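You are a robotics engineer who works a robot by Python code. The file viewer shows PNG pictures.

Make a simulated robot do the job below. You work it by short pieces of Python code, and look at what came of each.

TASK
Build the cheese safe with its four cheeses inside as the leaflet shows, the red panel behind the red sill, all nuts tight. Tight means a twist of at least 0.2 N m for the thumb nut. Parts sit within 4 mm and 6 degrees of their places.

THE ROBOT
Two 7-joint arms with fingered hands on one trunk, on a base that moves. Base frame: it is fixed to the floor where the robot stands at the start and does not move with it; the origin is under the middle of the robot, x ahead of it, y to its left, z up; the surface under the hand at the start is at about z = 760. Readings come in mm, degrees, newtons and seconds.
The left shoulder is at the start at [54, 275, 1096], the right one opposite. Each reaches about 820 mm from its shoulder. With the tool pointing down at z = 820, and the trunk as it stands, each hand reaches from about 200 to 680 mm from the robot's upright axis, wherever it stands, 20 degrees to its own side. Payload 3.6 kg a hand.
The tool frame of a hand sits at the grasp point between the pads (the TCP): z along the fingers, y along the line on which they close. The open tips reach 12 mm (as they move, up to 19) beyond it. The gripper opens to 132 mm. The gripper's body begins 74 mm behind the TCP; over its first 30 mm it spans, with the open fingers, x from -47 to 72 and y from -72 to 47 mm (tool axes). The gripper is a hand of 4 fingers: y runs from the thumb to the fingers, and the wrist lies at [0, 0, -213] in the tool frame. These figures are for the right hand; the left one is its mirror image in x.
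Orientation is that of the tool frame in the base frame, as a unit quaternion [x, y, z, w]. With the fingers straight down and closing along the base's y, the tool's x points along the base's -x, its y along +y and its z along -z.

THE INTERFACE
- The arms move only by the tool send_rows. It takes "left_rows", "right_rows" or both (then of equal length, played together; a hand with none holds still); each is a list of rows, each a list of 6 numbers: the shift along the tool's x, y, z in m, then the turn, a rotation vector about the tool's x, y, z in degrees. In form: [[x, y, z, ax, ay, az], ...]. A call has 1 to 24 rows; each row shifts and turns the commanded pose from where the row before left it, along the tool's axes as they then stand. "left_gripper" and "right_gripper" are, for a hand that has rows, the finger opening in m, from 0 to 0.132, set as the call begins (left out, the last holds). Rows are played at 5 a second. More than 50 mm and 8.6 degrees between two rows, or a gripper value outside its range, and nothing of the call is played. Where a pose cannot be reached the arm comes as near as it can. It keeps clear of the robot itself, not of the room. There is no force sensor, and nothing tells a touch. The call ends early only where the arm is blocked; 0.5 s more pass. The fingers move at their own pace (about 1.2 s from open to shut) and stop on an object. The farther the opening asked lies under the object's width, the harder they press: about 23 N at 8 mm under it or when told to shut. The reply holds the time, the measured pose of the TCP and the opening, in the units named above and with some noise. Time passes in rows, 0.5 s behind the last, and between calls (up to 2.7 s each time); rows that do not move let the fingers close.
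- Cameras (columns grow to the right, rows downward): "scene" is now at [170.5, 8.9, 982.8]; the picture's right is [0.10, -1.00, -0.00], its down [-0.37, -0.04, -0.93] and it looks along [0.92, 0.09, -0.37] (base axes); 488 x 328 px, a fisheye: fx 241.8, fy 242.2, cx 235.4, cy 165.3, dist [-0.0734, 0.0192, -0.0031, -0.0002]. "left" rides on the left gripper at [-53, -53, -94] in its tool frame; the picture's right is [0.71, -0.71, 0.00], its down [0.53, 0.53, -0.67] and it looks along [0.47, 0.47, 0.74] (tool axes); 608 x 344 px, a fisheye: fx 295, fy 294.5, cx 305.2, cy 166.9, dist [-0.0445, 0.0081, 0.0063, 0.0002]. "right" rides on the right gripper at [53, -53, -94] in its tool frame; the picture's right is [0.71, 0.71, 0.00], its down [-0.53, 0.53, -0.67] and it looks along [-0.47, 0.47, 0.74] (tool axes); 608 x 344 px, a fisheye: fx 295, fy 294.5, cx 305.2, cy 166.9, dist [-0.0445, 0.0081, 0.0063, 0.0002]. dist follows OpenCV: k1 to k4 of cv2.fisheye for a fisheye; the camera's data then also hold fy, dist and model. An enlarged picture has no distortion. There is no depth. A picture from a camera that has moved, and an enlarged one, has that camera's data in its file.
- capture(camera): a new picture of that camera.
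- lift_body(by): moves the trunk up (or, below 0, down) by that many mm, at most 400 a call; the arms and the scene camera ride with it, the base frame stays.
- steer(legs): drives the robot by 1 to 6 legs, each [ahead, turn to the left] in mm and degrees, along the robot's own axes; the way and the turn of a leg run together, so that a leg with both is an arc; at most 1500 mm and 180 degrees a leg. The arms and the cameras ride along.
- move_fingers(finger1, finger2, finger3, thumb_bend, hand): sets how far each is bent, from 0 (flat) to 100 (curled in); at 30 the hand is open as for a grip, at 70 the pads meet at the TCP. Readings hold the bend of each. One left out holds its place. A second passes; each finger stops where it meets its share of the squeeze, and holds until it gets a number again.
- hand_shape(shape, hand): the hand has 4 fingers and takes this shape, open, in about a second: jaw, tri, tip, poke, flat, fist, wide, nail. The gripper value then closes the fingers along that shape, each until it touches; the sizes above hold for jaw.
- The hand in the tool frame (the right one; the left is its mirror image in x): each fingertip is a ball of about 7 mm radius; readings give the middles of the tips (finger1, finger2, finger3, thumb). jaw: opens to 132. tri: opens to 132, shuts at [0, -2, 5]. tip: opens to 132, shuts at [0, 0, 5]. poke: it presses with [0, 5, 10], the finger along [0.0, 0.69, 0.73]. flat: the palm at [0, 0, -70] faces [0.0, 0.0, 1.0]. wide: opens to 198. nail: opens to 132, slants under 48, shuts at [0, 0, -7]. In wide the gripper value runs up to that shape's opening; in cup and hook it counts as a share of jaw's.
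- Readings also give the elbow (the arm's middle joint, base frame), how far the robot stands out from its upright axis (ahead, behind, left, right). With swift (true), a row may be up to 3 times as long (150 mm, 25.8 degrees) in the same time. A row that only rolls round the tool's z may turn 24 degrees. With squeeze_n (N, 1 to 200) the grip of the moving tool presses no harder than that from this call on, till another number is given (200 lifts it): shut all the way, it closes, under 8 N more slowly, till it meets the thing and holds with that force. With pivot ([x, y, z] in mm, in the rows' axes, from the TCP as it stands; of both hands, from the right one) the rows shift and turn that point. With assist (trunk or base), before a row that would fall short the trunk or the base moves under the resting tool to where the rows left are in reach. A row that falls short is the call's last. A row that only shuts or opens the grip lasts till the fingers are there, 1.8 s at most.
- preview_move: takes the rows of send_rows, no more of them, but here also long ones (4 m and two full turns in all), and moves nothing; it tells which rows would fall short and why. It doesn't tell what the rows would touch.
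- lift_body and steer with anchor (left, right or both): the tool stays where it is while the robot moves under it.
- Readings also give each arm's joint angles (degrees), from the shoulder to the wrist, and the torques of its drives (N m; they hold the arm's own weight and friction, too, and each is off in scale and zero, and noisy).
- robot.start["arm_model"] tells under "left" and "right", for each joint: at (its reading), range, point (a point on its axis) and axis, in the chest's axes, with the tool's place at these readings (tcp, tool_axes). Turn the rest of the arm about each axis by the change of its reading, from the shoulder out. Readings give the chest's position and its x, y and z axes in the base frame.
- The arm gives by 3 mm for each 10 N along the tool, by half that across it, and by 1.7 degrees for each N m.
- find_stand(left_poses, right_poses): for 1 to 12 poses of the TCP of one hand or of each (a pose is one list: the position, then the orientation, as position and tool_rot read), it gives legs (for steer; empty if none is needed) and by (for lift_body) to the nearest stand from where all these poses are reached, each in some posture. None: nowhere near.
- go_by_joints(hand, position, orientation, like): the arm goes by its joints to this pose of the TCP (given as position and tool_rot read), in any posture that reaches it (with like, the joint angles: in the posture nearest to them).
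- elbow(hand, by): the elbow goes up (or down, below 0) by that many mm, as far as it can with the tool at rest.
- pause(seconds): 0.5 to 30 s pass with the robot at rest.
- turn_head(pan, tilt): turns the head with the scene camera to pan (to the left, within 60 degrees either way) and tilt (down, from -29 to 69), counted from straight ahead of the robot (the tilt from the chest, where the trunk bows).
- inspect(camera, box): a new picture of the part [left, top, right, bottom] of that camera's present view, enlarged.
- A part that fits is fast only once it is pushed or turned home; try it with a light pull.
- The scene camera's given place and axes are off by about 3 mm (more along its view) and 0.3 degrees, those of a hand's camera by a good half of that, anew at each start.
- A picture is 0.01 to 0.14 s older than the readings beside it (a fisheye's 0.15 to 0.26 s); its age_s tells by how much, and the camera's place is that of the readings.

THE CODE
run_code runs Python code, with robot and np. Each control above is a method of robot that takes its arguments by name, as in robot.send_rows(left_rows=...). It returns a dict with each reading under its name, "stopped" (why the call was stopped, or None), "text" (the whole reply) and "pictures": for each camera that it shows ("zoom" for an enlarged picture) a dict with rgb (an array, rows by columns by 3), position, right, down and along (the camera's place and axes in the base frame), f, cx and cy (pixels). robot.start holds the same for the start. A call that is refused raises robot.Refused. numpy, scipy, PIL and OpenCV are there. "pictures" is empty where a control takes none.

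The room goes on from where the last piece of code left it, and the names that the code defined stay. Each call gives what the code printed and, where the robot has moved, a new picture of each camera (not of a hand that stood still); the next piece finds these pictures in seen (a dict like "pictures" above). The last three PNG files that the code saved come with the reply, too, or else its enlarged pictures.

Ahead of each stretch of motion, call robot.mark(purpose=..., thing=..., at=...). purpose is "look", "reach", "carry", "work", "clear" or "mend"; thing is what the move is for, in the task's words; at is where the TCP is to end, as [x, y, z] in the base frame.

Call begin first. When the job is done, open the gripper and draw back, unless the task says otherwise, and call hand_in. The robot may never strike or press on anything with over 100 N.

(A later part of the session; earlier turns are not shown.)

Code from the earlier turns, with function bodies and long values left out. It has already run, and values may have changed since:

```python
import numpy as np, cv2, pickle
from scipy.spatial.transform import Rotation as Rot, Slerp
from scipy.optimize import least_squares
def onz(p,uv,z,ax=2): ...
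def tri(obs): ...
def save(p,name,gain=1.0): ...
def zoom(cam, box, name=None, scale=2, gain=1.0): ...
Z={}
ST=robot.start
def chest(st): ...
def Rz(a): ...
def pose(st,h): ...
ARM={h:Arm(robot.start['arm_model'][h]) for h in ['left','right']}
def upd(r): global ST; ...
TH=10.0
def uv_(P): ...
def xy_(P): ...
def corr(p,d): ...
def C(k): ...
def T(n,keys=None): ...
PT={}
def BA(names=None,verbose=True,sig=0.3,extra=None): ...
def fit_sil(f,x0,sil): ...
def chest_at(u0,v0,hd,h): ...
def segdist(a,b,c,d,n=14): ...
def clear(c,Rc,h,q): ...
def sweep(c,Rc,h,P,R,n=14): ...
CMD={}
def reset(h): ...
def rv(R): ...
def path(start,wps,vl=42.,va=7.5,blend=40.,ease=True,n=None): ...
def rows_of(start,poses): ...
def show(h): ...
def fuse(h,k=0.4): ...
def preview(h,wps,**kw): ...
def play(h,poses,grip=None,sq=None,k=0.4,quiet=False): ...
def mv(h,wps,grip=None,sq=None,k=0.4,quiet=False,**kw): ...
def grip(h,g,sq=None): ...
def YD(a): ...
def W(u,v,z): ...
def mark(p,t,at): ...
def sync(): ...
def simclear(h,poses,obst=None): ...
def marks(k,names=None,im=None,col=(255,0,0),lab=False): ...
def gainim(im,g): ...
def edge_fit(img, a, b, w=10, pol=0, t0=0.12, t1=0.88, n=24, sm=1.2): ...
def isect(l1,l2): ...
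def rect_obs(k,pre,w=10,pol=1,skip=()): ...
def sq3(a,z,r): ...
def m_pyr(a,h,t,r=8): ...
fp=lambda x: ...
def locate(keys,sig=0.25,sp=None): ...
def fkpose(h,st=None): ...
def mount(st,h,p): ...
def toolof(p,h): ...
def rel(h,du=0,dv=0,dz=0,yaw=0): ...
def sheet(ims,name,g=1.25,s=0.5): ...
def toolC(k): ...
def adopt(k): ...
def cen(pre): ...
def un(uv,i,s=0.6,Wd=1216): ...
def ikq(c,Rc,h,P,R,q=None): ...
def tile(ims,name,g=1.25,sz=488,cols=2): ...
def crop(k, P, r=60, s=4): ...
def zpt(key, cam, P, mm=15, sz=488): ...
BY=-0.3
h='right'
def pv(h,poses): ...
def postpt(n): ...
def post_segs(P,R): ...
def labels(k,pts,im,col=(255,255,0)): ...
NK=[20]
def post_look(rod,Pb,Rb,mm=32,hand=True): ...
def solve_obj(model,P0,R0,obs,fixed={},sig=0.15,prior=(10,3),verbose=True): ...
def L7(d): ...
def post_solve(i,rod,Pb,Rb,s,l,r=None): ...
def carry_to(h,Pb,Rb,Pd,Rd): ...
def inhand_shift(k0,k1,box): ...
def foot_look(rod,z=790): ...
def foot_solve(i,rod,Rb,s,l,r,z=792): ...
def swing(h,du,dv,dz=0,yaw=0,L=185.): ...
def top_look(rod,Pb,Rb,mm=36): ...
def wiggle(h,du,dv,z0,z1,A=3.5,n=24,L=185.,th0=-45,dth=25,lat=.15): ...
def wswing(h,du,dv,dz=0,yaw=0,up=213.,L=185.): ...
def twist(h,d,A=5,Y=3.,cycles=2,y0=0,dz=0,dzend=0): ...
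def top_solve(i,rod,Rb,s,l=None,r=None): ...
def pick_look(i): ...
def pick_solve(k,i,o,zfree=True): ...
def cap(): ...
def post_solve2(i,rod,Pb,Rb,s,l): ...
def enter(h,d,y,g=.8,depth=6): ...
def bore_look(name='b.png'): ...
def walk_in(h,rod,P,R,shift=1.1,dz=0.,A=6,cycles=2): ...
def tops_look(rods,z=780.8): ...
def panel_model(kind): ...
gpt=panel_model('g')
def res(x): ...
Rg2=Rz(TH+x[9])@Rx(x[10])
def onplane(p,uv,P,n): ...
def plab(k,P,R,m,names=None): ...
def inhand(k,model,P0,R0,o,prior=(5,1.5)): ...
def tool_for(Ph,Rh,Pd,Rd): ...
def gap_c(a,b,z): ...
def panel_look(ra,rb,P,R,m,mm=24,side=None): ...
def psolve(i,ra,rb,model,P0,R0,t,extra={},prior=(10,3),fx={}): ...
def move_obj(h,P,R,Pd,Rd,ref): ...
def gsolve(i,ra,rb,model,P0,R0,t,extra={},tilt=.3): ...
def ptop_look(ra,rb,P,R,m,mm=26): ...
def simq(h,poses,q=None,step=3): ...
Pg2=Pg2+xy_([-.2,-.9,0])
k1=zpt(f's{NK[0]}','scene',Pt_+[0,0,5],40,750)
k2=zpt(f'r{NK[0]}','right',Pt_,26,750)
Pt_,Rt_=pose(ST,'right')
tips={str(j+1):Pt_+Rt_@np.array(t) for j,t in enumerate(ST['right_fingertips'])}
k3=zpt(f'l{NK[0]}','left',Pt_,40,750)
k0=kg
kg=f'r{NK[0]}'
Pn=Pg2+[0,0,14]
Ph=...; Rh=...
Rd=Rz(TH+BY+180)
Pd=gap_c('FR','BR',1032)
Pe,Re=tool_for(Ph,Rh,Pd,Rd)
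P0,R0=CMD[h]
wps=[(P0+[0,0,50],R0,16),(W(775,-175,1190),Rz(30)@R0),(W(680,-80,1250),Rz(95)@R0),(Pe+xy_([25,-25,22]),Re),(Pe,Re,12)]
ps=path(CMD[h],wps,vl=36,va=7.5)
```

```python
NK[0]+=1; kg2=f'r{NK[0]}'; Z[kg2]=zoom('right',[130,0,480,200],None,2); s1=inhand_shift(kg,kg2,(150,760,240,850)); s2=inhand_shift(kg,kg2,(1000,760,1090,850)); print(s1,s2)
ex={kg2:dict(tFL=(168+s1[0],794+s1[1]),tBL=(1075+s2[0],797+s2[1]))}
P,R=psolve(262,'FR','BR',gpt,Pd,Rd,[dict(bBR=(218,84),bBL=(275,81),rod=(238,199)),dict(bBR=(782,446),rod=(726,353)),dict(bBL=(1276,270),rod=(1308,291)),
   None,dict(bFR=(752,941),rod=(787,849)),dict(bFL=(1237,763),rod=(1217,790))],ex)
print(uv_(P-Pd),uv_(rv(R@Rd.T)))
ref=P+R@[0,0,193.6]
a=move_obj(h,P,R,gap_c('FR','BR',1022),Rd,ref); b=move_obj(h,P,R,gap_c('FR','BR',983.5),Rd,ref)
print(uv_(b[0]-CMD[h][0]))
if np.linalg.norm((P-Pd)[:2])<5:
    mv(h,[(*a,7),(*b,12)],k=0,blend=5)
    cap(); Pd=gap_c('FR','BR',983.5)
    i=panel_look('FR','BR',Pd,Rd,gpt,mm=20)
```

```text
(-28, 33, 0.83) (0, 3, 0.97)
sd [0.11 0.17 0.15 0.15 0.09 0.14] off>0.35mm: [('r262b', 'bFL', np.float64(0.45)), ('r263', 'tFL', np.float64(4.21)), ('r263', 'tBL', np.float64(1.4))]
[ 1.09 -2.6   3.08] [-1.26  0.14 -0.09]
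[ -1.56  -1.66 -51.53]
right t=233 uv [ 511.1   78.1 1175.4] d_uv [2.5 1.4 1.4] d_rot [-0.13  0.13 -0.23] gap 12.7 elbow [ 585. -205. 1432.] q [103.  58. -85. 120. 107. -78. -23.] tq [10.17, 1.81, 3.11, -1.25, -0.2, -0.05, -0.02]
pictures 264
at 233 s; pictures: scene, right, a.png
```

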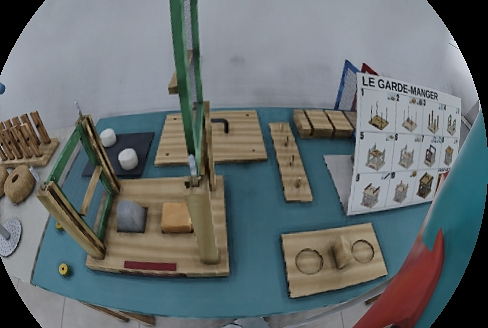

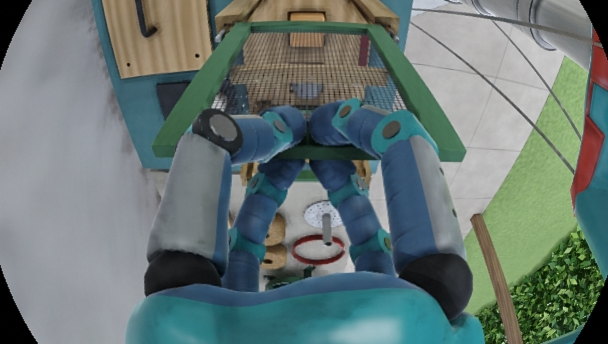

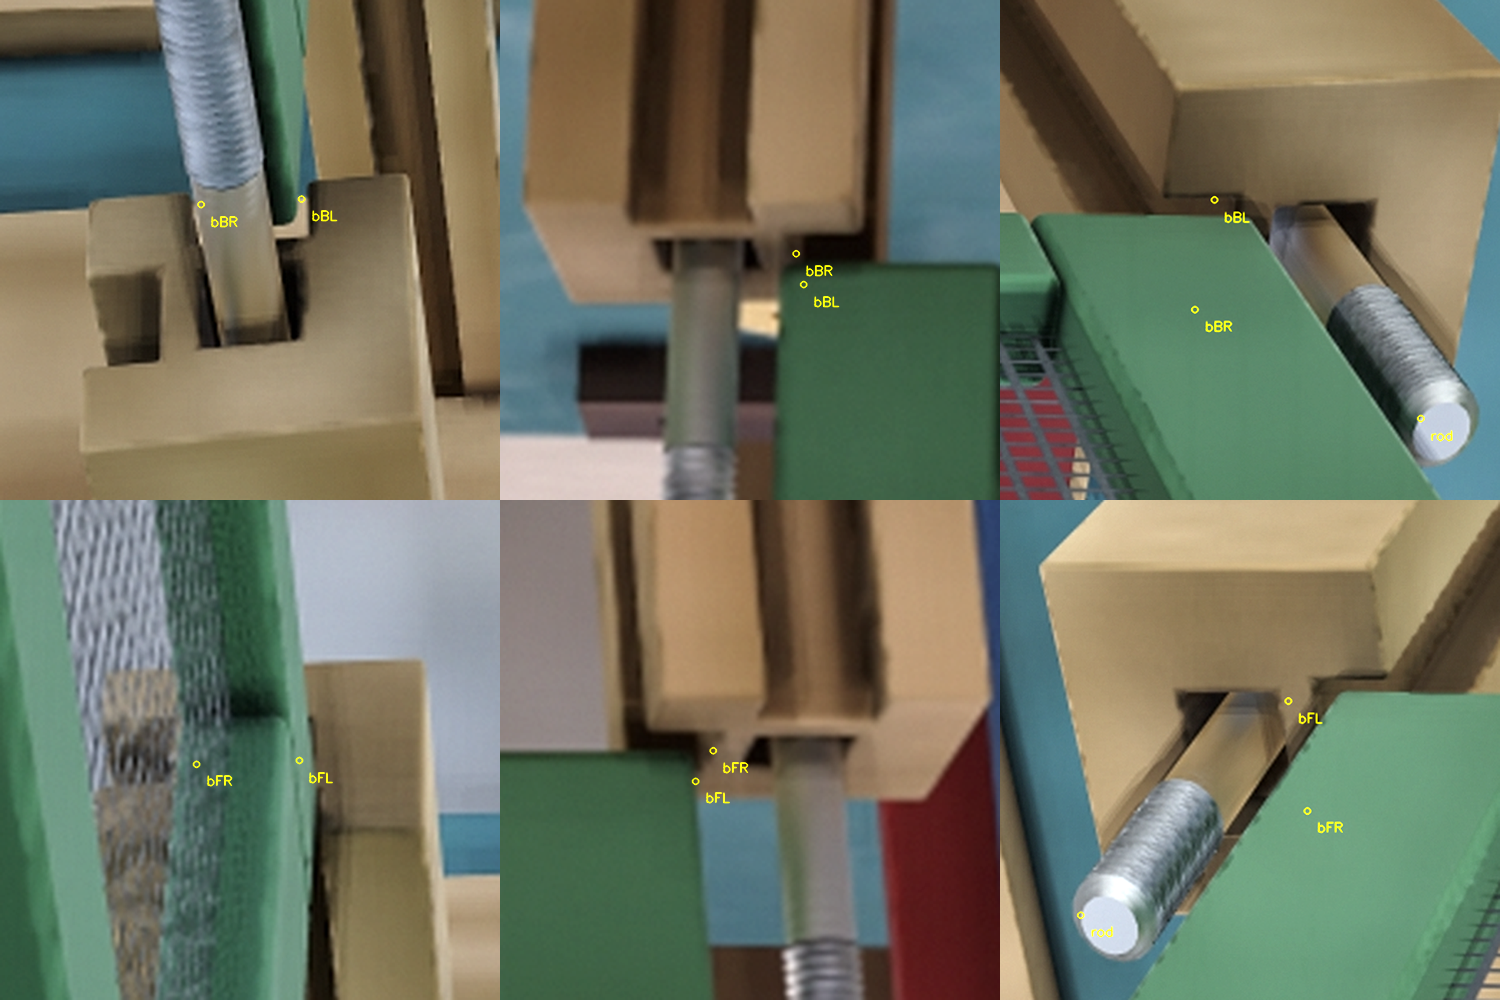

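```python
NK[0]+=1; kg2=f'r{NK[0]}'; Z[kg2]=zoom('right',[130,0,480,200],None,2); print(kg2)
save(Z[kg2]['rgb'][400:950],'b.png',1.3)
```

```text
r265
at 233 s; pictures: b.png
```

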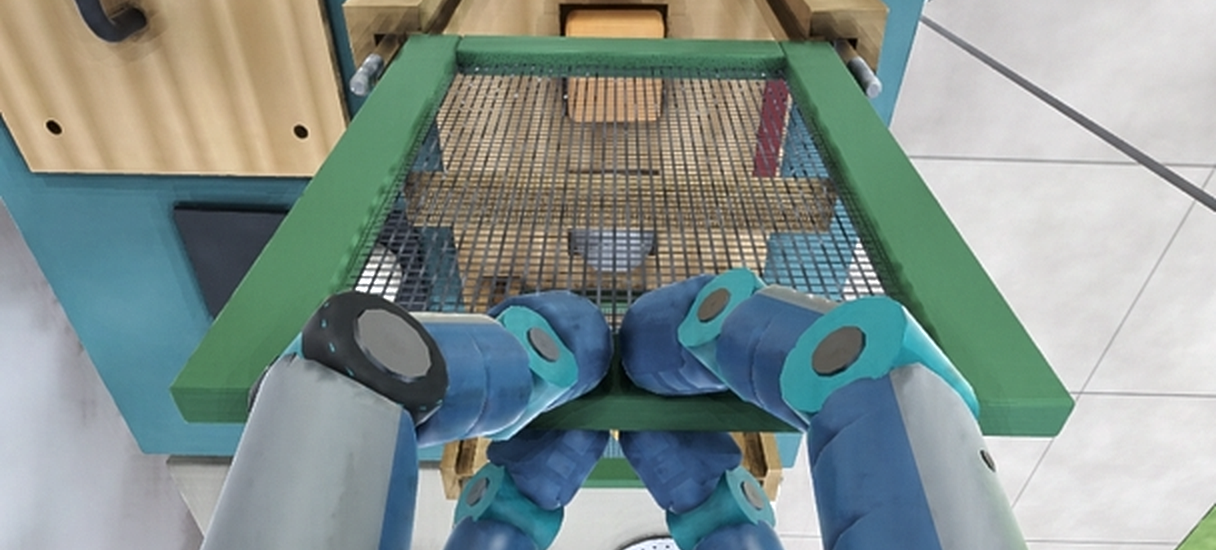

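```python
P,R,Pg,Rg=gsolve(264,'FR','BR',gpt,Pd,Rd,[
 {(13,13):(90,203),(13,4.85):(187,192),(13,-4.85):(310,182),(13,-13):(408,175),(-13,13):(80,454),(-13,-13):(425,423),'bBL':(296,222)},
 {(-13,13):(523,203),(13,13):(853,205),(-13,-13):(573,301),'bBR':(783,265)},
 {(13,-13):(1178,90),(13,-4.85):(1164,194),(6.6,-4.85):(1243,194),'bBL':(1252,217),'rod':(1444,428)},
 {(13,-13):(421,661),(-13,-13):(432,830)},
 {(-13,13):(657,699),(13,13):(990,697),(13,-13):(926,799),'bFR':(692,752)},
 {(13,-13):(1039,567),(-13,-13):(1370,571),(-13,-4.85):(1386,677),(-6.6,-4.85):(1311,678),'bFL':(1337,692),'rod':(1111,925)}],
 {'r265':dict(tFL=(169,788),tBL=(1075,803),tBR=(1060,837),tFR=(185,822))},tilt=2)
```

```text
off>0.35: [('l264a', (13, 13), np.float64(0.42)), ('r264a', (13, -13), np.float64(0.45)), ('r264a', 'rod', np.float64(0.36)), ('r264b', (-13, -13), np.float64(0.59)), ('r264b', 'rod', np.float64(0.38)), ('r265', 'tFL', np.float64(0.4)), ('r265', 'tBL', np.float64(0.66)), ('r265', 'tBR', np.float64(0.39)), ('r265', 'tFR', np.float64(0.47))]
post tops [-0.2   0.06  2.45] [-0.45 -0.46  1.03]
 corner F (along, across, up) [-70.63   0.5    1.27]
 corner B (along, across, up) [73.16 -0.43  2.36]
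 centre uv [-1.26 -0.02  1.81] rot [ 0.26  0.43 -0.37] span 159.4
at 233 s; pictures: none, as the robot has not moved
```

```python
ref=P+R@[0,0,193.6]
Rd2=Rz(-.25)@Rg; Rd2=Rot.from_rotvec(np.radians(xy_([.2,0,0]))).as_matrix()@Rd2
a=move_obj(h,P,R,Pg+xy_([.1,0,1.6]),Rd2,ref); print(uv_(a[0]-CMD[h][0]))
mv(h,[(*a,2)],k=0,n=1)
cap(); Pd=Pg+[0,0,1.6]
i=panel_look('FR','BR',Pd,Rg,gpt,mm=20)
```

```text
[-0.1   0.24 -0.21]
right t=234 uv [ 510.7   78.2 1174.8] d_uv [2.2 1.2 1. ] d_rot [-0.07  0.2  -0.36] gap 12.7 elbow [ 583. -203. 1432.] q [103.  58. -85. 120. 107. -78. -23.] tq [9.84, 1.02, 2.96, -1.01, -0.29, 0.03, 0.03]
pictures 266
at 234 s; pictures: scene, a.png
```

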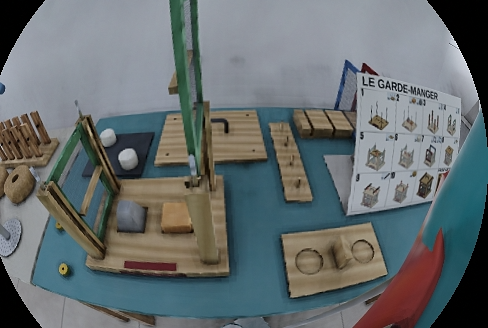

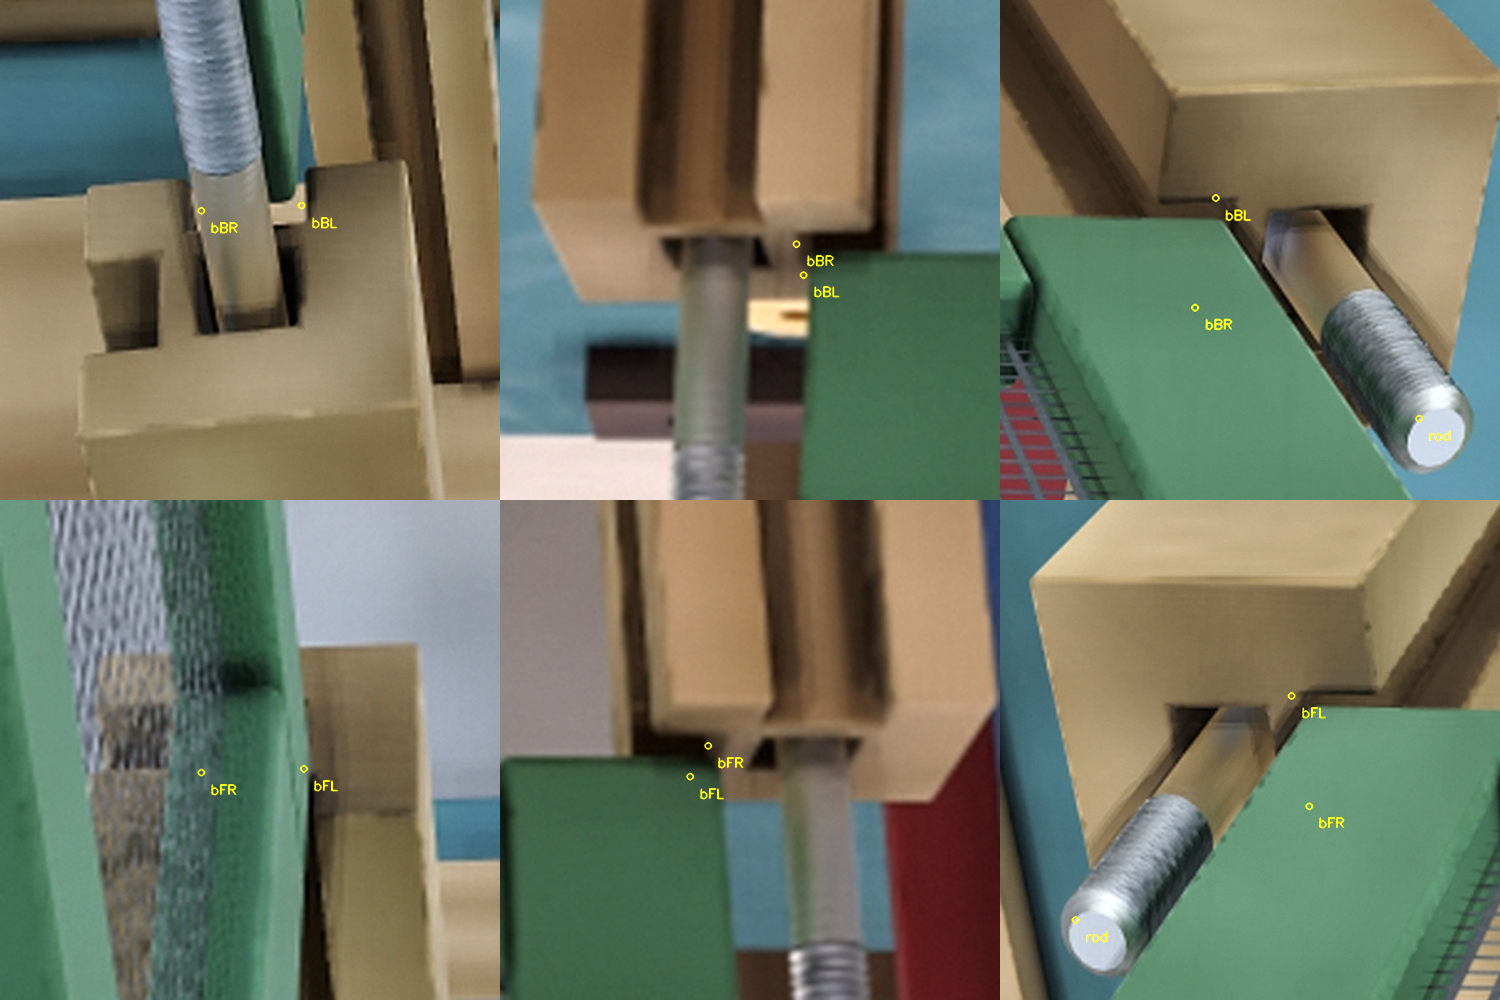

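```python
a=rel(h,0,0,-6.5)
mv(h,[(*a,2.5)],k=0)
cap(); Pd=Pg+[0,0,-4.8]
i=panel_look('FR','BR',Pd,Rg,gpt,mm=20)
```

```text
right t=235 uv [ 512.2   78.5 1167.5] d_uv [3.7 1.6 0.2] d_rot [-0.07  0.2  -0.36] gap 12.7 elbow [ 585. -200. 1428.] q [102.  57. -85. 120. 106. -78. -23.] tq [10.63, 1.87, 3.23, -1.31, -0.15, -0.16, -0.02]
pictures 267
at 235 s; pictures: scene, right, a.png
```

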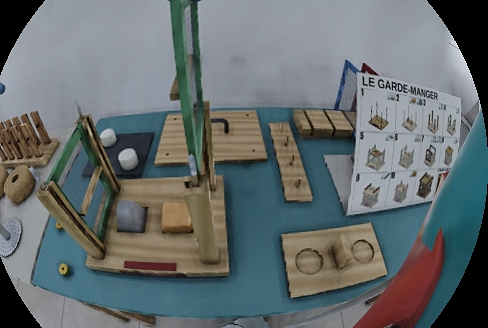

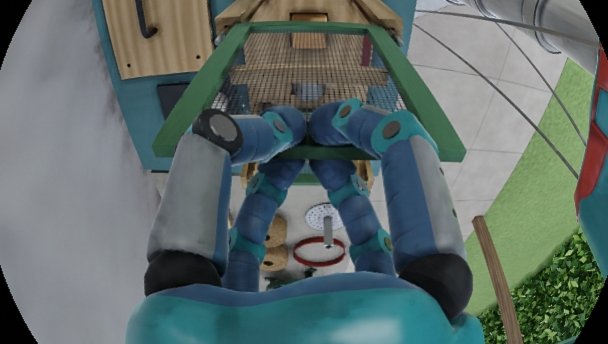

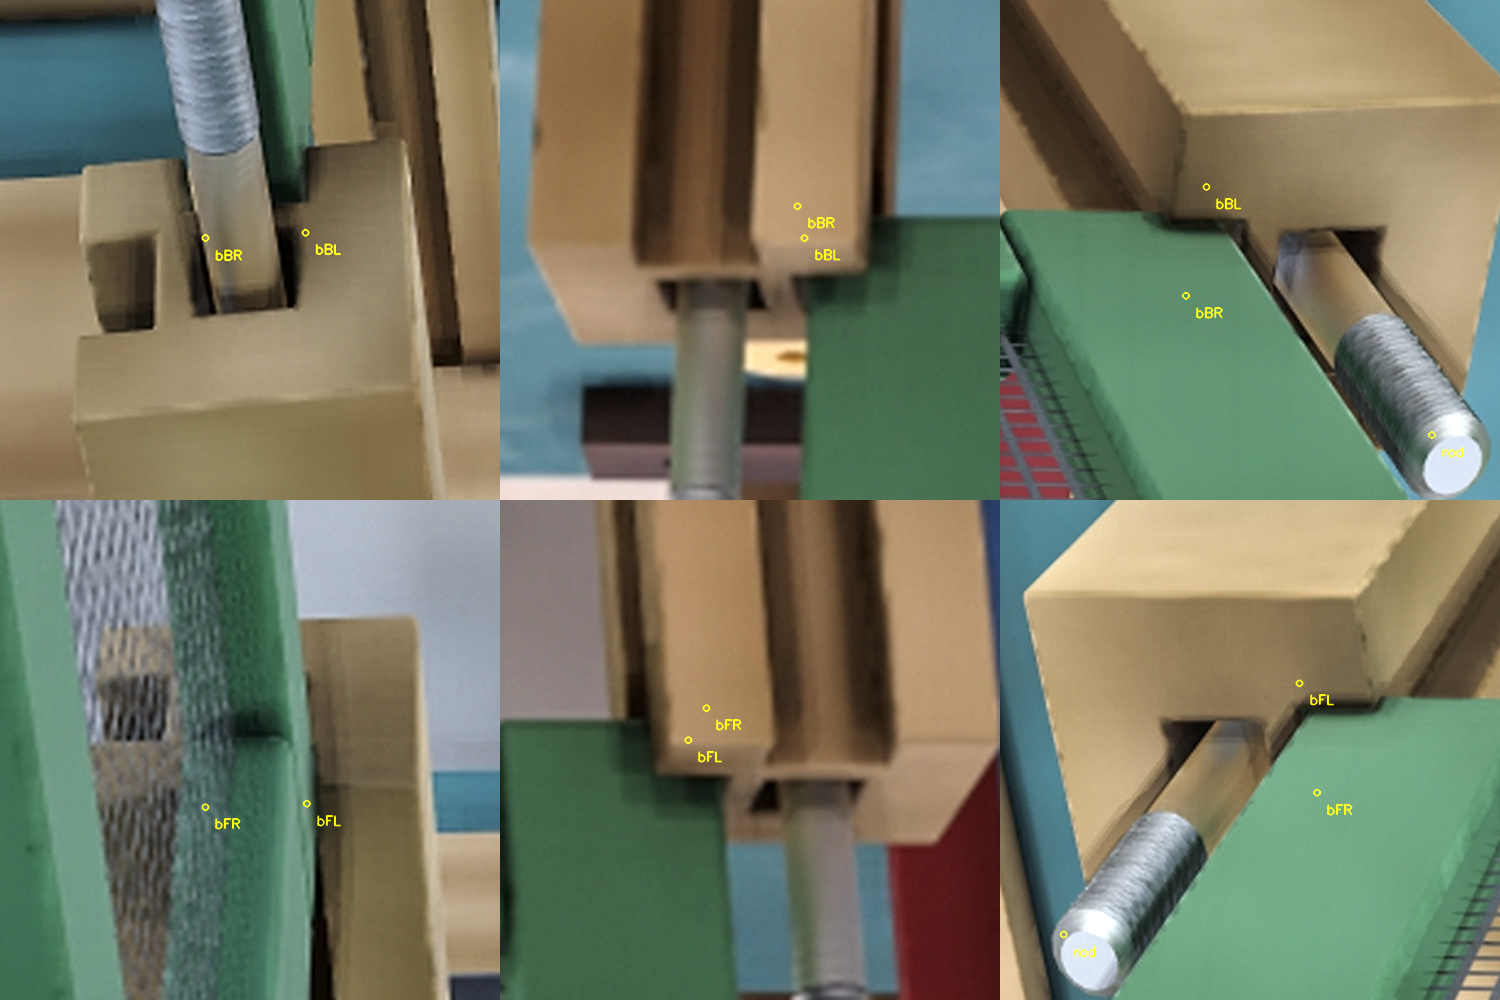

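```python
a=rel(h,0,1.3,-150)
mv(h,[(*a,16)],k=0)
cap(); Pd=Pg+[0,0,-154.8]
i=ptop_look('FR','BR',Pd,Rg,gpt)
```

```text
right t=238 uv [ 509.4   79.6 1018.5] d_uv [0.8 1.3 1.2] d_rot [ 0.22  0.05 -0.2 ] gap 12.5 elbow [ 605. -174. 1344.] q [ 87.  49. -96. 119.  84. -66. -16.] tq [10.99, 2.05, 3.22, 0.88, -0.22, 0.05, 0.0]
pictures 268
at 238 s; pictures: scene, right, a.png
```

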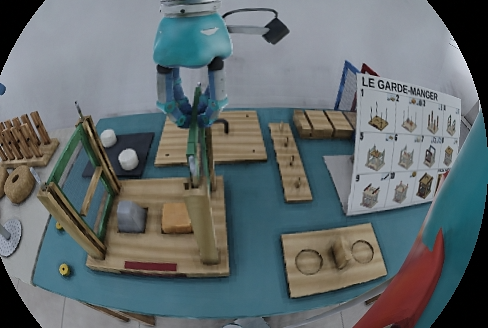

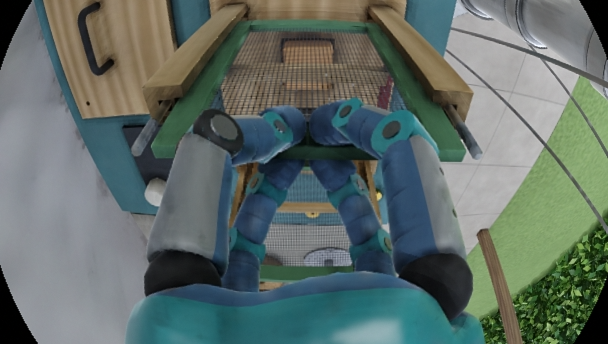

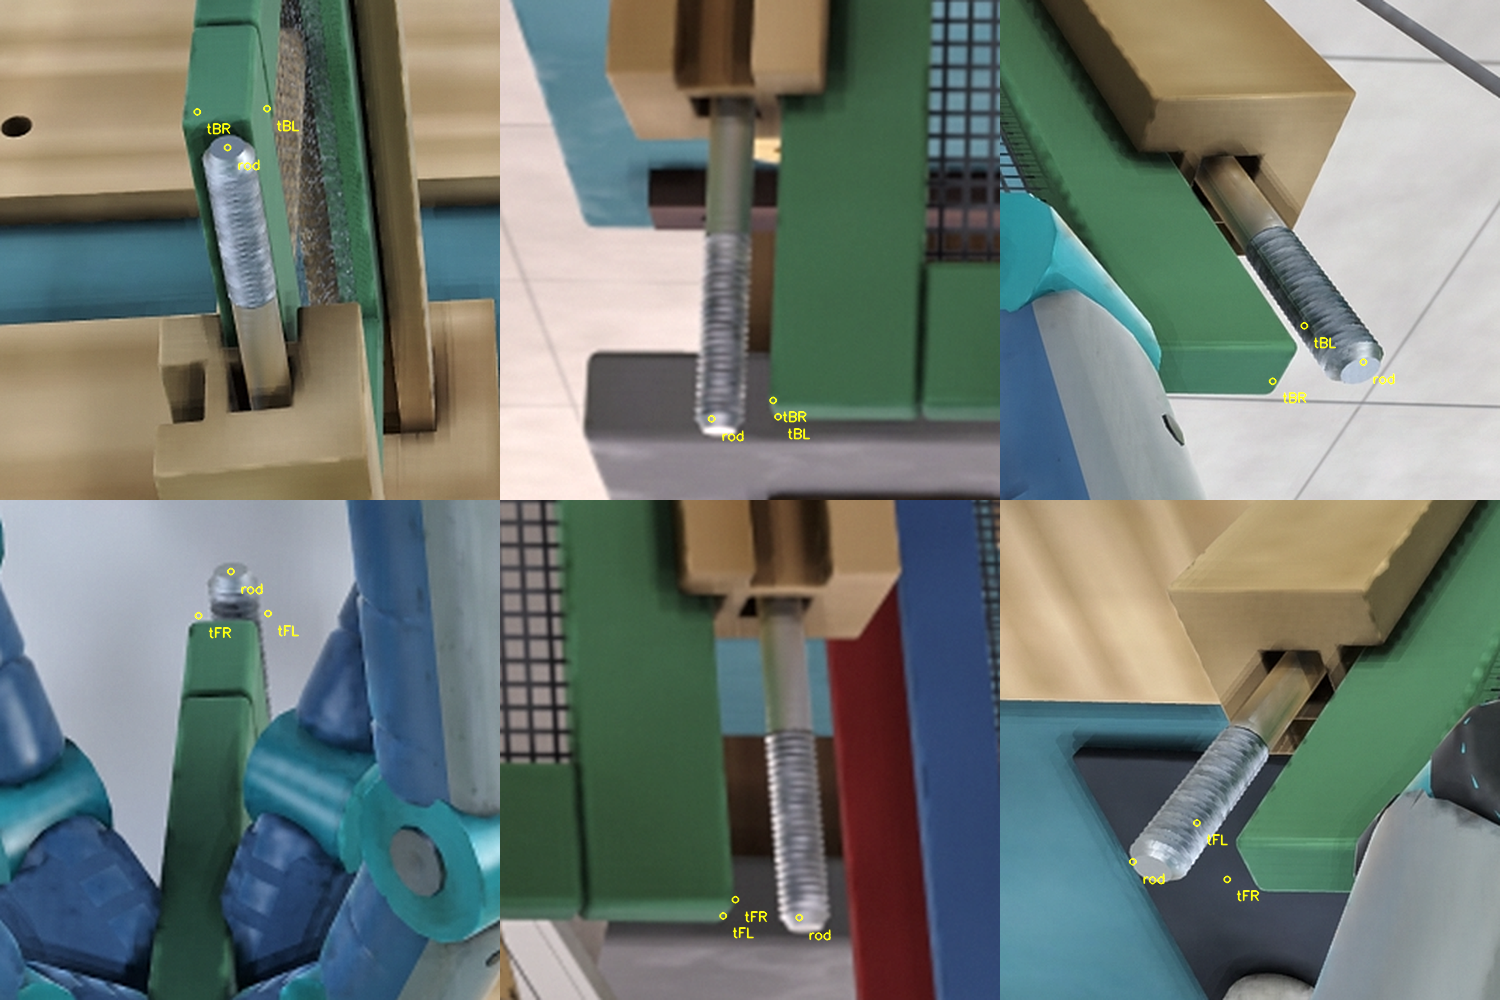

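```python
a=rel(h,.7,-1.1,-20); b=rel(h,.7,-1.1,-34); c_=rel(h,.7,-1.1,-41)
mv(h,[(*a,12),(*b,12),(*c_,3.5)],k=0,blend=3)
cap(); Pd=np.r_[Pg[:2],785.6]
i=ptop_look('FR','BR',Pd,Rg,gpt,mm=22)
NK[0]+=1; k=zpt(f's{NK[0]}','scene',W(405,-156,775),130,900); save(Z[k],'b.png',1.3); print(k)
```

```text
right t=239 uv [510.3  79.4 978.2] d_uv [1.1 2.2 1.9] d_rot [ 0.19  0.16 -0.2 ] gap 12.5 elbow [ 606. -169. 1320.] q [ 84.  46. -99. 116.  78. -63. -16.] tq [9.53, 1.5, 2.12, 1.45, -0.16, -0.03, -0.01]
pictures 269
s270
at 239 s; pictures: scene, right, a.png, b.png
```

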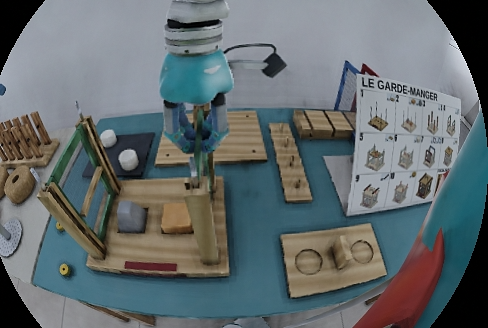

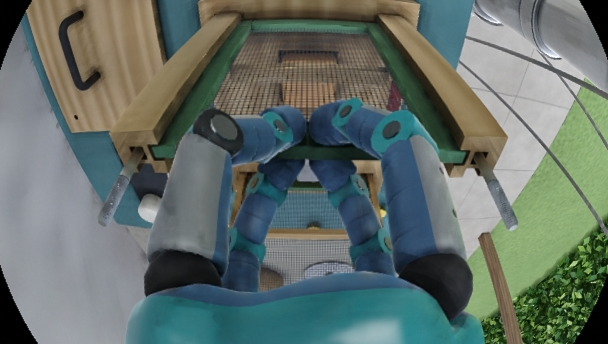

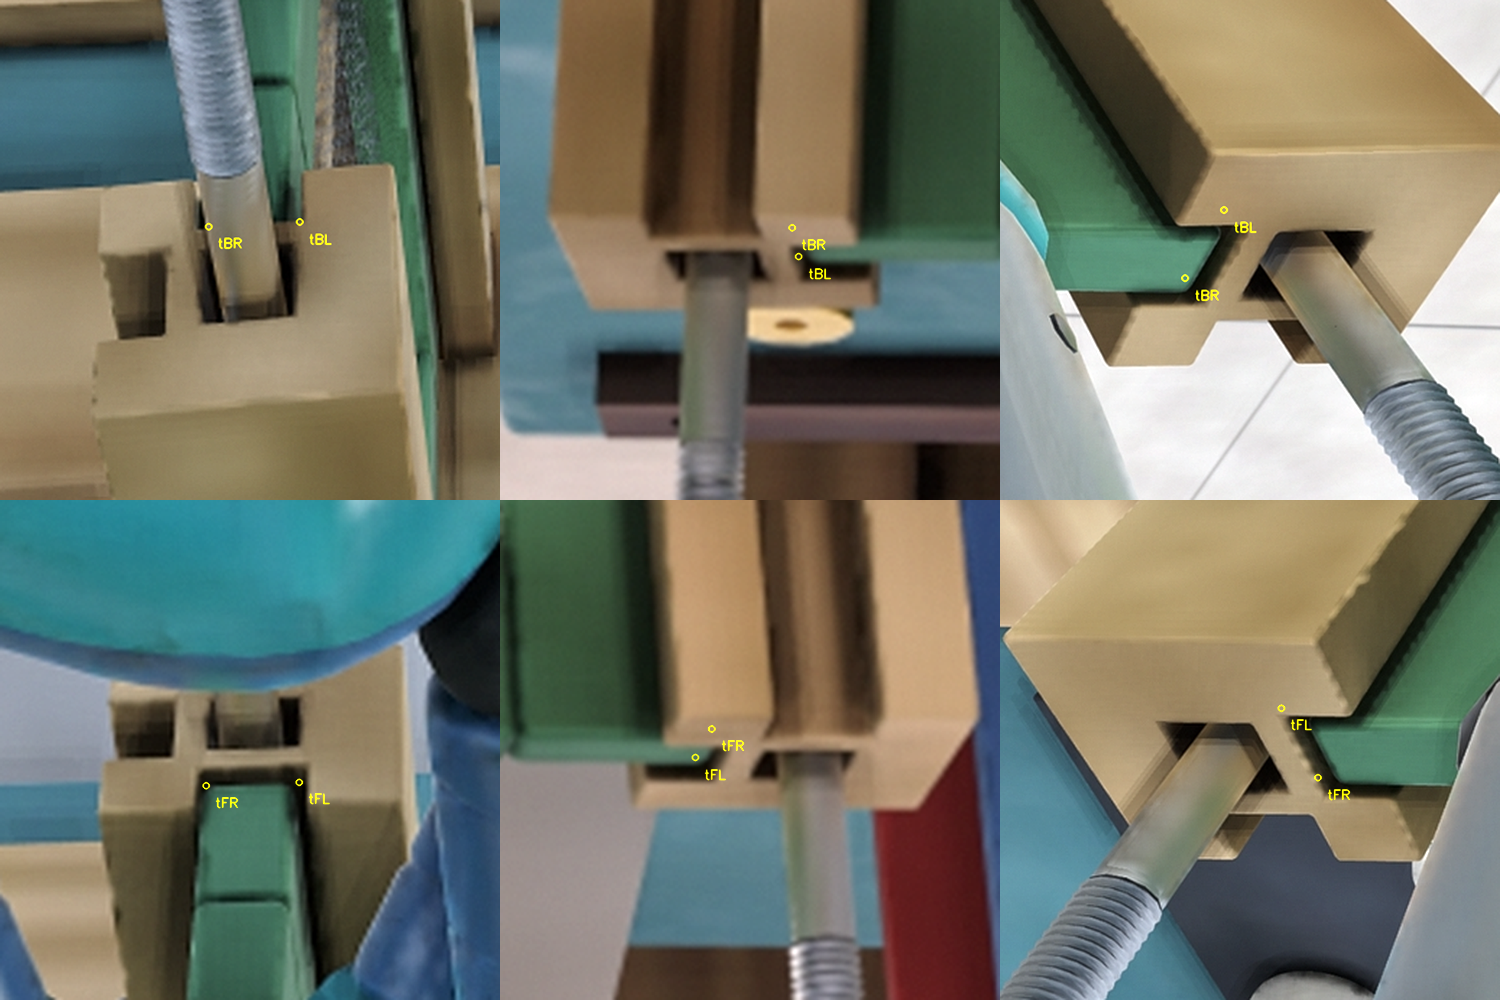

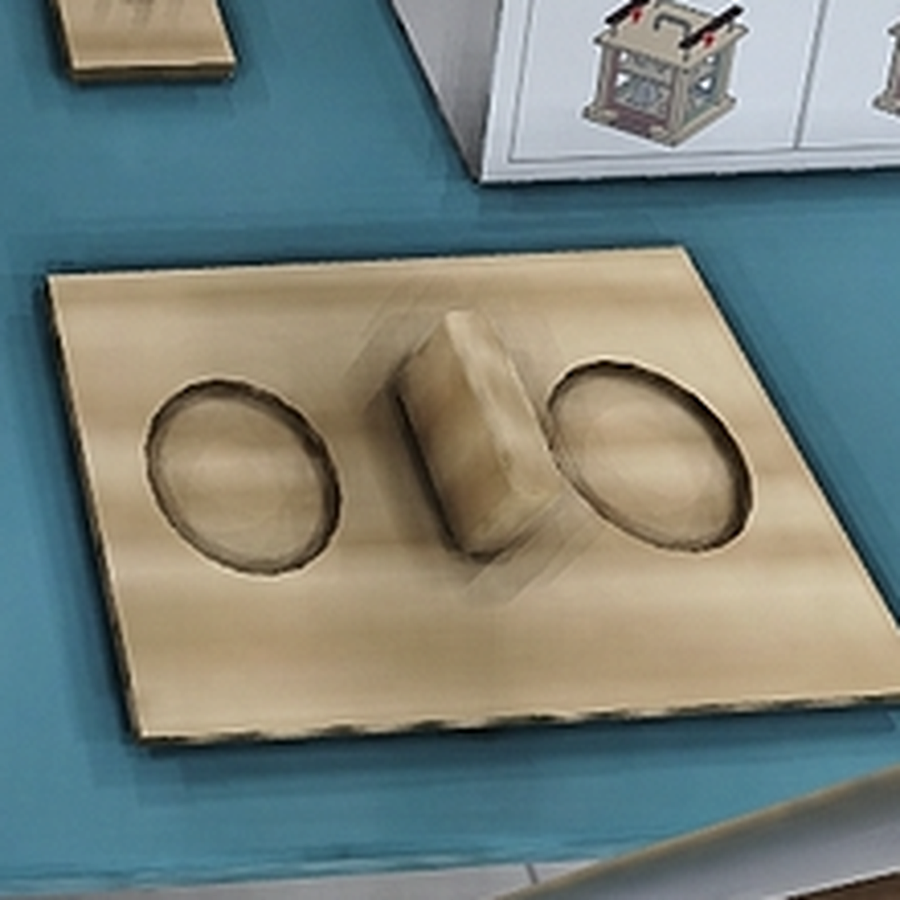

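```python
p=C('s270')
for n,uv in dict(BL=(48,276),BR=(683,247),FL=(141,737)).items(): print(n,uv_(onz(p,uv,769)).round(1))
for n,uv in dict(hbBL=(396,385),hbFL=(465,553),hbFR=(505,548)).items(): print(n,uv_(onz(p,uv,769)).round(1))
for z in (795,799,803): print(z,[uv_(onz(p,uv,z)).round(1)[:2] for uv in ((447,313),(470,310),(518,494),(561,488))])
def circ(p,pts,z):
    X=np.array([uv_(onz(p,uv,z))[:2] for uv in pts]); f=least_squares(lambda x:np.linalg.norm(X-x[:2],axis=1)-x[2],np.r_[X.mean(0),25]); return f.x,f.fun
print(circ(p,[(146,455),(215,378),(342,495),(270,576),(180,540),(305,415)],769))
print(circ(p,[(546,415),(610,360),(753,490),(700,552),(590,510),(710,408)],769))
print({k:uv_(v).round(1).tolist() for k,v in PT.items() if k.startswith('sh') or k.startswith('h')})
```

```text
BL [471.3 -54.7 769. ]
BR [ 464.7 -263.   769. ]
FL [344.1 -50.  769. ]
hbBL [ 427.8 -151.5  769. ]
hbFL [ 380.  -151.5  769. ]
hbFR [ 380.3 -163.2  769. ]
795 [array([ 437., -162.]), array([ 437.4, -169.2]), array([ 385.7, -159.1]), array([ 386.3, -171.3])]
799 [array([ 435.2, -159.8]), array([ 435.5, -166.8]), array([ 384.4, -156.9]), array([ 385., -169.])]
803 [array([ 433.4, -157.5]), array([ 433.7, -164.5]), array([ 383.2, -154.6]), array([ 383.7, -166.6])]
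(array([406.3 , -96.94,  27.89]), array([-0.57,  0.13, -0.26, -0.19,  0.64,  0.24]))
(array([ 402.34, -216.43,   27.81]), array([-0.42,  0.07, -0.01, -0.36,  0.58,  0.14]))
{'shBL': [472.2, -54.5, 767.5], 'shBR': [465.0, -263.3, 767.9], 'shFR': [337.8, -259.6, 767.4], 'shFL': [344.1, -50.1, 768.1]}
at 239 s; pictures: none, as the robot has not moved
```

```python
SH=W(404.7,-156.8,768); SY=-1.9
P0,R0=CMD[h]
RS=YD(SY)
wps=[(P0+[0,0,90],R0,35),(SH+xy_([25,50,290]),RS),(SH+[0,0,130],RS),(SH+[0,0,75],RS,25)]
q=simq(h,path(CMD[h],wps),step=3); print(preview(h,wps+[(SH+[0,0,18],RS)]))
w2=[(SH+[0,0,18],RS),(SH+[0,0,200],RS),(W(440,-80,1075),YD(0)),(W(510,189,1075),YD(0)),(W(510,189,905),YD(0))]
q=simq(h,path((SH+[0,0,75],RS),w2),q,step=3)
```

```text
[509.  77. 994.] err 0.0 cl 49 [ 605. -173. 1333.] [ 85.  48. -98. 118.  80. -65. -16.]
[ 499.   54. 1064.] err 0.0 cl 96 [ 601. -203. 1379.] [ 92.  55. -94. 127.  89. -69. -10.]
[ 464.  -28. 1062.] err 0.3 cl 119 [ 589. -258. 1405.] [  97.   66. -103.  144.   83.  -64.   18.]
[ 429. -107. 1043.] err 42.3 cl 144 [ 555. -201. 1497.] [ 123.   55. -147.  144.   89.  -32.   29.]
[ 411. -144.  940.] err 25.5 cl 168 [ 603. -212. 1366.] [  94.   54. -147.  144.   35.  -41.   66.]
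[ 405. -157.  854.] err 0.0 cl 190 [ 603. -222. 1271.] [  75.   50. -145.  137.   16.  -52.   76.]
[ 405. -157.  843.] err 0.0 cl 188 [ 601. -221. 1262.] [  73.   49. -144.  135.   16.  -51.   76.]
right hand would fall short: row 7, 8, 9, 10 (row 7: joint 4 at its end (1 is at the shoulder); short by 6.0 mm and 1.0 degrees; another posture of the arm reaches the last pose; with assist the robot looks for a place from which the rows are in reach)
right fingertips at the last pose, as now bent (base frame): [[414.0, -83.0, 782.0], [424.0, -71.0, 782.0], [436.0, -80.0, 782.0], [427.0, -92.0, 782.0]]
[ 405. -157.  820.] err 0.0 cl 186 [ 598. -219. 1244.] [  70.   47. -144.  131.   15.  -50.   76.]
[ 405. -157.  875.] err 0.0 cl 192 [ 605. -225. 1290.] [  78.   52. -146.  141.   17.  -52.   75.]
[ 413. -139.  992.] err 47.6 cl 157 [ 588. -222. 1427.] [ 106.   58. -147.  144.   63.  -35.   43.]
[ 444.  -62. 1073.] err 19.7 cl 138 [ 515. -162. 1545.] [ 134.   48. -147.  144.   99.  -27.   27.]
[ 476.   57. 1075.] err 0.0 cl 96 [ 514. -105. 1529.] [ 130.   38. -133.  127.  113.  -32.   23.]
[ 506.  172. 1071.] err 0.0 cl 129 [ 523.  -47. 1476.] [ 120.   28. -122.  100.  125.  -46.   11.]
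[510. 189. 965.] err 0.0 cl 92 [ 526.   -2. 1398.] [ 109.   17. -127.   90.  119.  -38.   13.]
[510. 189. 905.] err 0.0 cl 90 [ 524.   12. 1350.] [ 102.   12. -130.   83.  117.  -35.   13.]
at 239 s; pictures: scene
```

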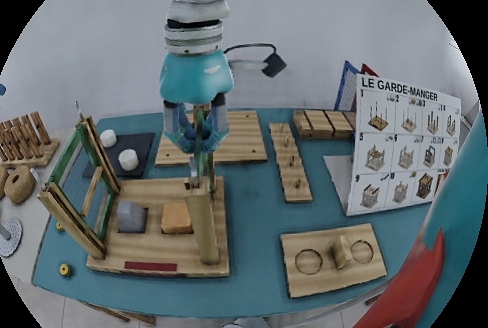

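```python
c,Rc=chest(ST); _,_,pts,_=ARM['right'].fk(np.array(ST['right_joint angles']),True); print(uv_(c+pts@Rc.T).round() if False else [uv_(c+Rc@p_).round() for p_ in pts])
wps=[(P0+[0,0,85],R0,35),(W(520,-50,1050),YD(20)),(W(470,-135,900),RS),(SH+[0,0,75],RS,25)]
q=simq(h,path(CMD[h],wps),step=2); print(preview(h,wps+[(SH+[0,0,18],RS)]))
w2=[(SH+[0,0,18],RS),(SH+[0,0,70],RS),(W(475,-130,930),YD(0)),(W(525,-85,1075),YD(0)),(W(510,189,1075),YD(0)),(W(510,189,905),YD(0))]
q=simq(h,path((SH+[0,0,75],RS),w2),q,step=2)
```

```text
[array([ 245., -155., 1302.]), array([ 293., -199., 1319.]), array([ 387., -198., 1324.]), array([ 605., -170., 1321.]), array([ 592.,  -84., 1278.]), array([ 507.,   71., 1195.]), array([ 507.,   73., 1140.])]
[509.  77. 995.] err 0.0 cl 49 [ 605. -173. 1333.] [ 85.  48. -98. 118.  81. -65. -16.]
[ 510.   65. 1052.] err 0.0 cl 91 [ 603. -195. 1370.] [ 91.  53. -94. 123.  88. -68. -17.]
[ 516.    1. 1055.] err 0.0 cl 110 [ 596. -258. 1378.] [ 90.  65. -96. 132.  87. -68.  -6.]
[ 512.  -61. 1028.] err 0.0 cl 135 [ 581. -314. 1369.] [  84.   75. -100.  138.   79.  -65.    4.]
[ 490. -101.  961.] err 0.0 cl 145 [ 577. -332. 1328.] [  73.   75. -106.  140.   61.  -61.   20.]
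[ 467. -131.  905.] err 0.0 cl 169 [ 570. -346. 1286.] [  61.   74. -108.  139.   46.  -59.   33.]
[ 431. -148.  866.] err 0.0 cl 182 [ 562. -348. 1246.] [  52.   70. -110.  138.   34.  -60.   39.]
[ 405. -157.  843.] err 0.0 cl 188 [ 554. -348. 1218.] [  47.   66. -111.  137.   26.  -62.   43.]
every row is in reach
right fingertips at the last pose, as now bent (base frame): [[414.0, -83.0, 782.0], [424.0, -71.0, 782.0], [436.0, -80.0, 782.0], [427.0, -91.0, 782.0]]
[ 405. -157.  820.] err 0.0 cl 186 [ 551. -343. 1203.] [  45.   64. -112.  132.   25.  -60.   43.]
[ 408. -156.  831.] err 0.0 cl 185 [ 554. -344. 1211.] [  46.   65. -111.  134.   26.  -61.   43.]
[ 452. -139.  900.] err 0.0 cl 174 [ 568. -348. 1280.] [  60.   73. -110.  140.   42.  -60.   34.]
[ 489. -117.  971.] err 0.0 cl 162 [ 567. -351. 1340.] [  73.   80. -107.  143.   62.  -61.   24.]
[ 515.  -94. 1046.] err 0.0 cl 168 [ 559. -352. 1386.] [  86.   83. -101.  142.   82.  -66.   16.]
[ 522.  -34. 1075.] err 0.0 cl 140 [ 581. -297. 1396.] [ 92.  73. -97. 135.  90. -69.  19.]
[ 518.   49. 1075.] err 0.0 cl 108 [ 599. -211. 1390.] [ 94.  57. -94. 124.  94. -70.  23.]
[ 513.  132. 1075.] err 0.0 cl 116 [ 594. -131. 1380.] [ 96.  43. -92. 109.  97. -71.  23.]
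[ 510.  188. 1047.] err 0.0 cl 125 [ 580.  -78. 1356.] [ 94.  32. -93.  96.  96. -71.  21.]
[510. 189. 965.] err 0.0 cl 92 [ 576.  -64. 1305.] [ 87.  26. -98.  90.  89. -65.  21.]
[510. 189. 905.] err 0.0 cl 90 [ 567.  -56. 1266.] [  81.   22. -101.   84.   85.  -60.   20.]
at 239 s; pictures: scene
```

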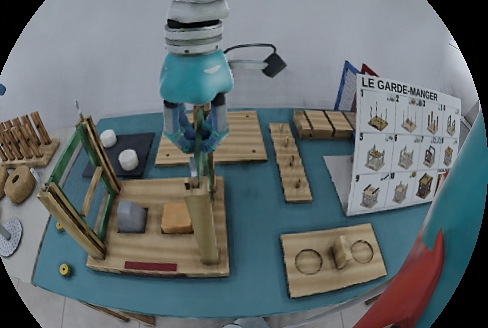

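```python
mark('clear','right green panel',P0+[0,0,85])
mv(h,[(P0+[0,0,3],R0)],grip=46,k=0,n=3)
fuse(h,.6); P0,R0=CMD[h]
mark('reach','shelf',SH+[0,0,20])
wps=[(P0+[0,0,85],R0,35),(W(520,-50,1050),YD(20)),(W(470,-135,900),RS),(SH+[0,0,70],RS,25)]
mv(h,wps,grip=74)
cap()
NK[0]+=1; kg=f'r{NK[0]}'; Z[kg]=zoom('right',[130,0,480,200],None,2); save(Z[kg],'a.png',1.3); print(kg)
```

```text
right t=240 uv [511.1  80.  981.1] d_uv [1.9 2.8 1.8] d_rot [ 0.19  0.16 -0.2 ] gap 46.5 elbow [ 607. -170. 1322.] q [ 84.  47. -98. 117.  79. -64. -16.] tq [10.89, 2.42, 2.9, 1.54, -0.21, -0.07, 0.0]
right t=244 uv [ 404.1 -156.4  836.4] d_uv [-0.6  0.4 -1.6] d_rot [-0.25 -0.2   0.39] gap 73.5 elbow [ 550. -348. 1210.] q [  45.   66. -111.  136.   26.  -62.   42.] tq [5.39, 3.69, 0.82, 5.7, -0.15, 0.05, -0.04]
r271
at 244 s; pictures: scene, right, a.png
```

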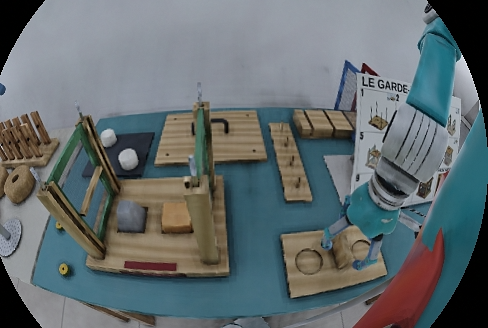

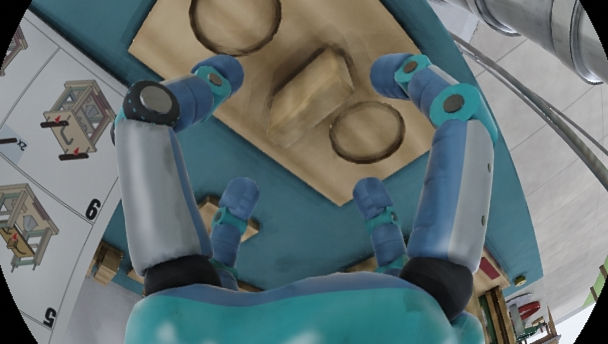

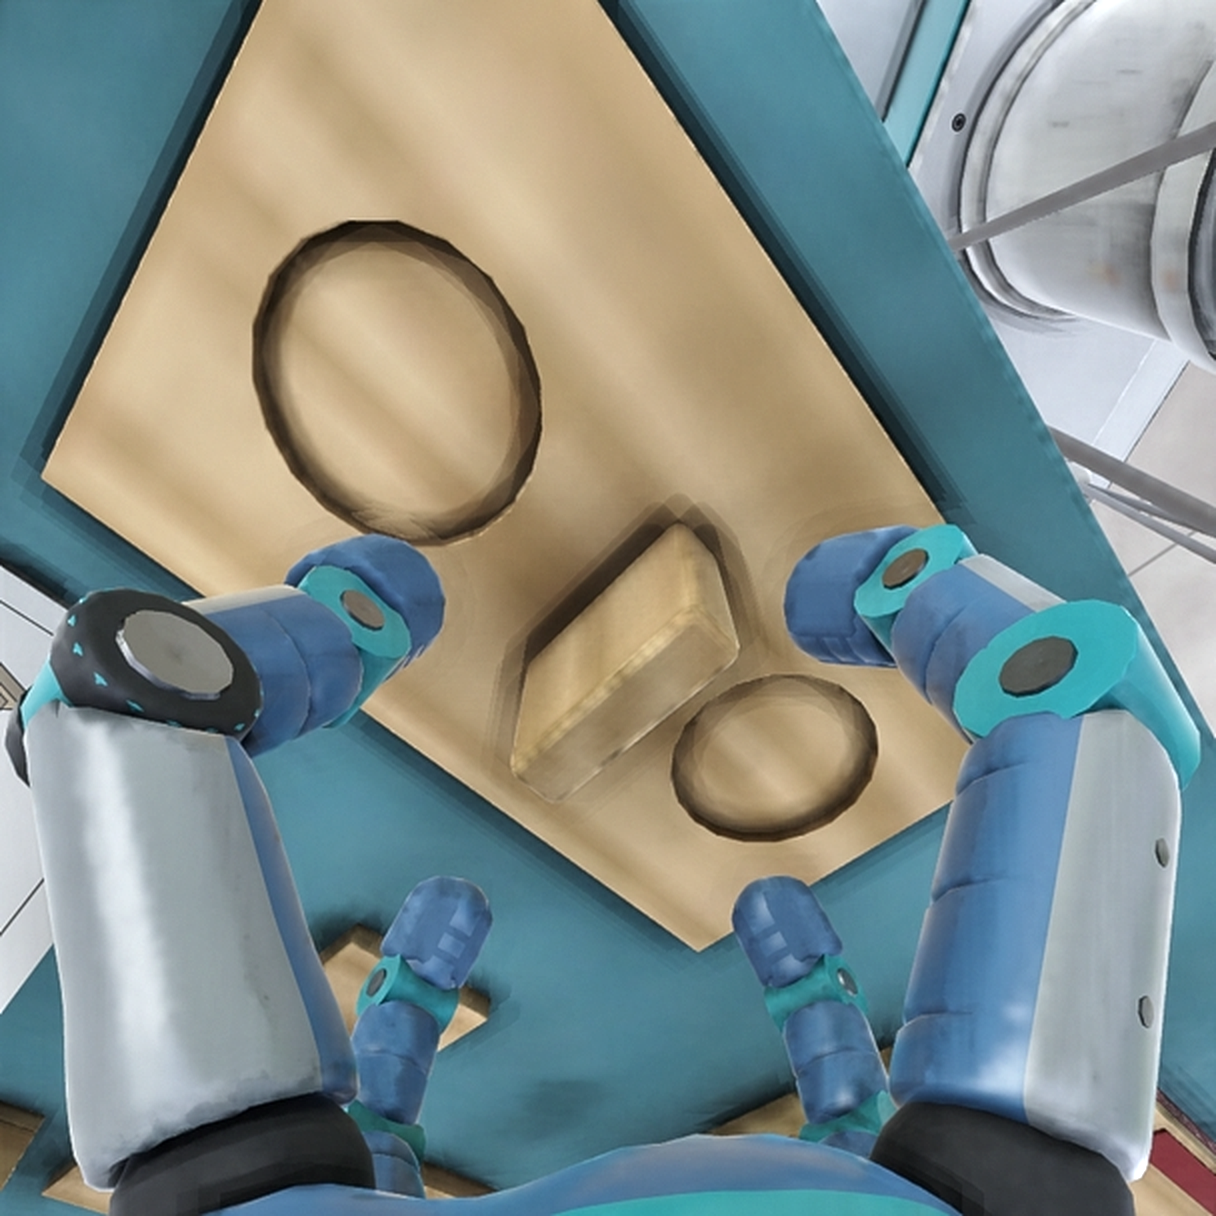

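```python
p=C('r271'); ps=C('s270')
print('BR',tri([(p,(41,477)),(ps,(683,247))]),'BL',tri([(p,(699,952)),(ps,(48,276))]))
for n,a,b in (('FR',(690,608),(561,488)),('FL',(741,652),(518,494)),('BR',(510,765),(470,310)),('BL',(553,804),(447,313))):
    X,r=tri([(p,a),(ps,b)]); print(n,uv_(X).round(1),r)
for z in (767,768.5):
    print(z,[uv_(onz(p,uv,z)).round(1)[:2] for uv in ((41,477),(699,952),(596,0),(943,524),(268,0),(950,803))])
    print(circ(p,[(252,355),(370,219),(543,415),(440,546),(500,290),(300,480)],z)[0],circ(p,[(671,765),(790,674),(879,748),(760,842),(700,706),(850,808)],z)[0])
print(uv_(toolC('r271')[0]))
```

```text
BR (array([ 504.47, -180.18,  765.44]), array([0.88, 0.88])) BL (array([474.03,  27.65, 766.81]), array([0.75, 0.75]))
FR [ 381.1 -163.1  808.9] [0.72 0.72]
FL [ 380.2 -150.8  809.7] [0.77 0.77]
BR [ 431.8 -163.3  804.2] [1.26 1.26]
BL [ 429.1 -153.   810.4] [0.87 0.87]
767 [array([ 463.4, -264.1]), array([470.6, -55.5]), array([ 337.5, -225.6]), array([ 341.4, -121.8]), array([ 370.5, -260.6]), array([379.4, -52.4])]
[ 401.32 -217.77   27.27] [405.32 -98.24  27.54]
768.5 [array([ 462.4, -263.6]), array([469.5, -56.9]), array([ 337.6, -225.5]), array([ 341.4, -122.6]), array([ 370.3, -260.1]), array([379.1, -53.8])]
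[ 400.85 -217.71   27.02] [404.81 -99.26  27.29]
[ 403.92 -157.62  837.91]
at 244 s; pictures: none, as the robot has not moved
```

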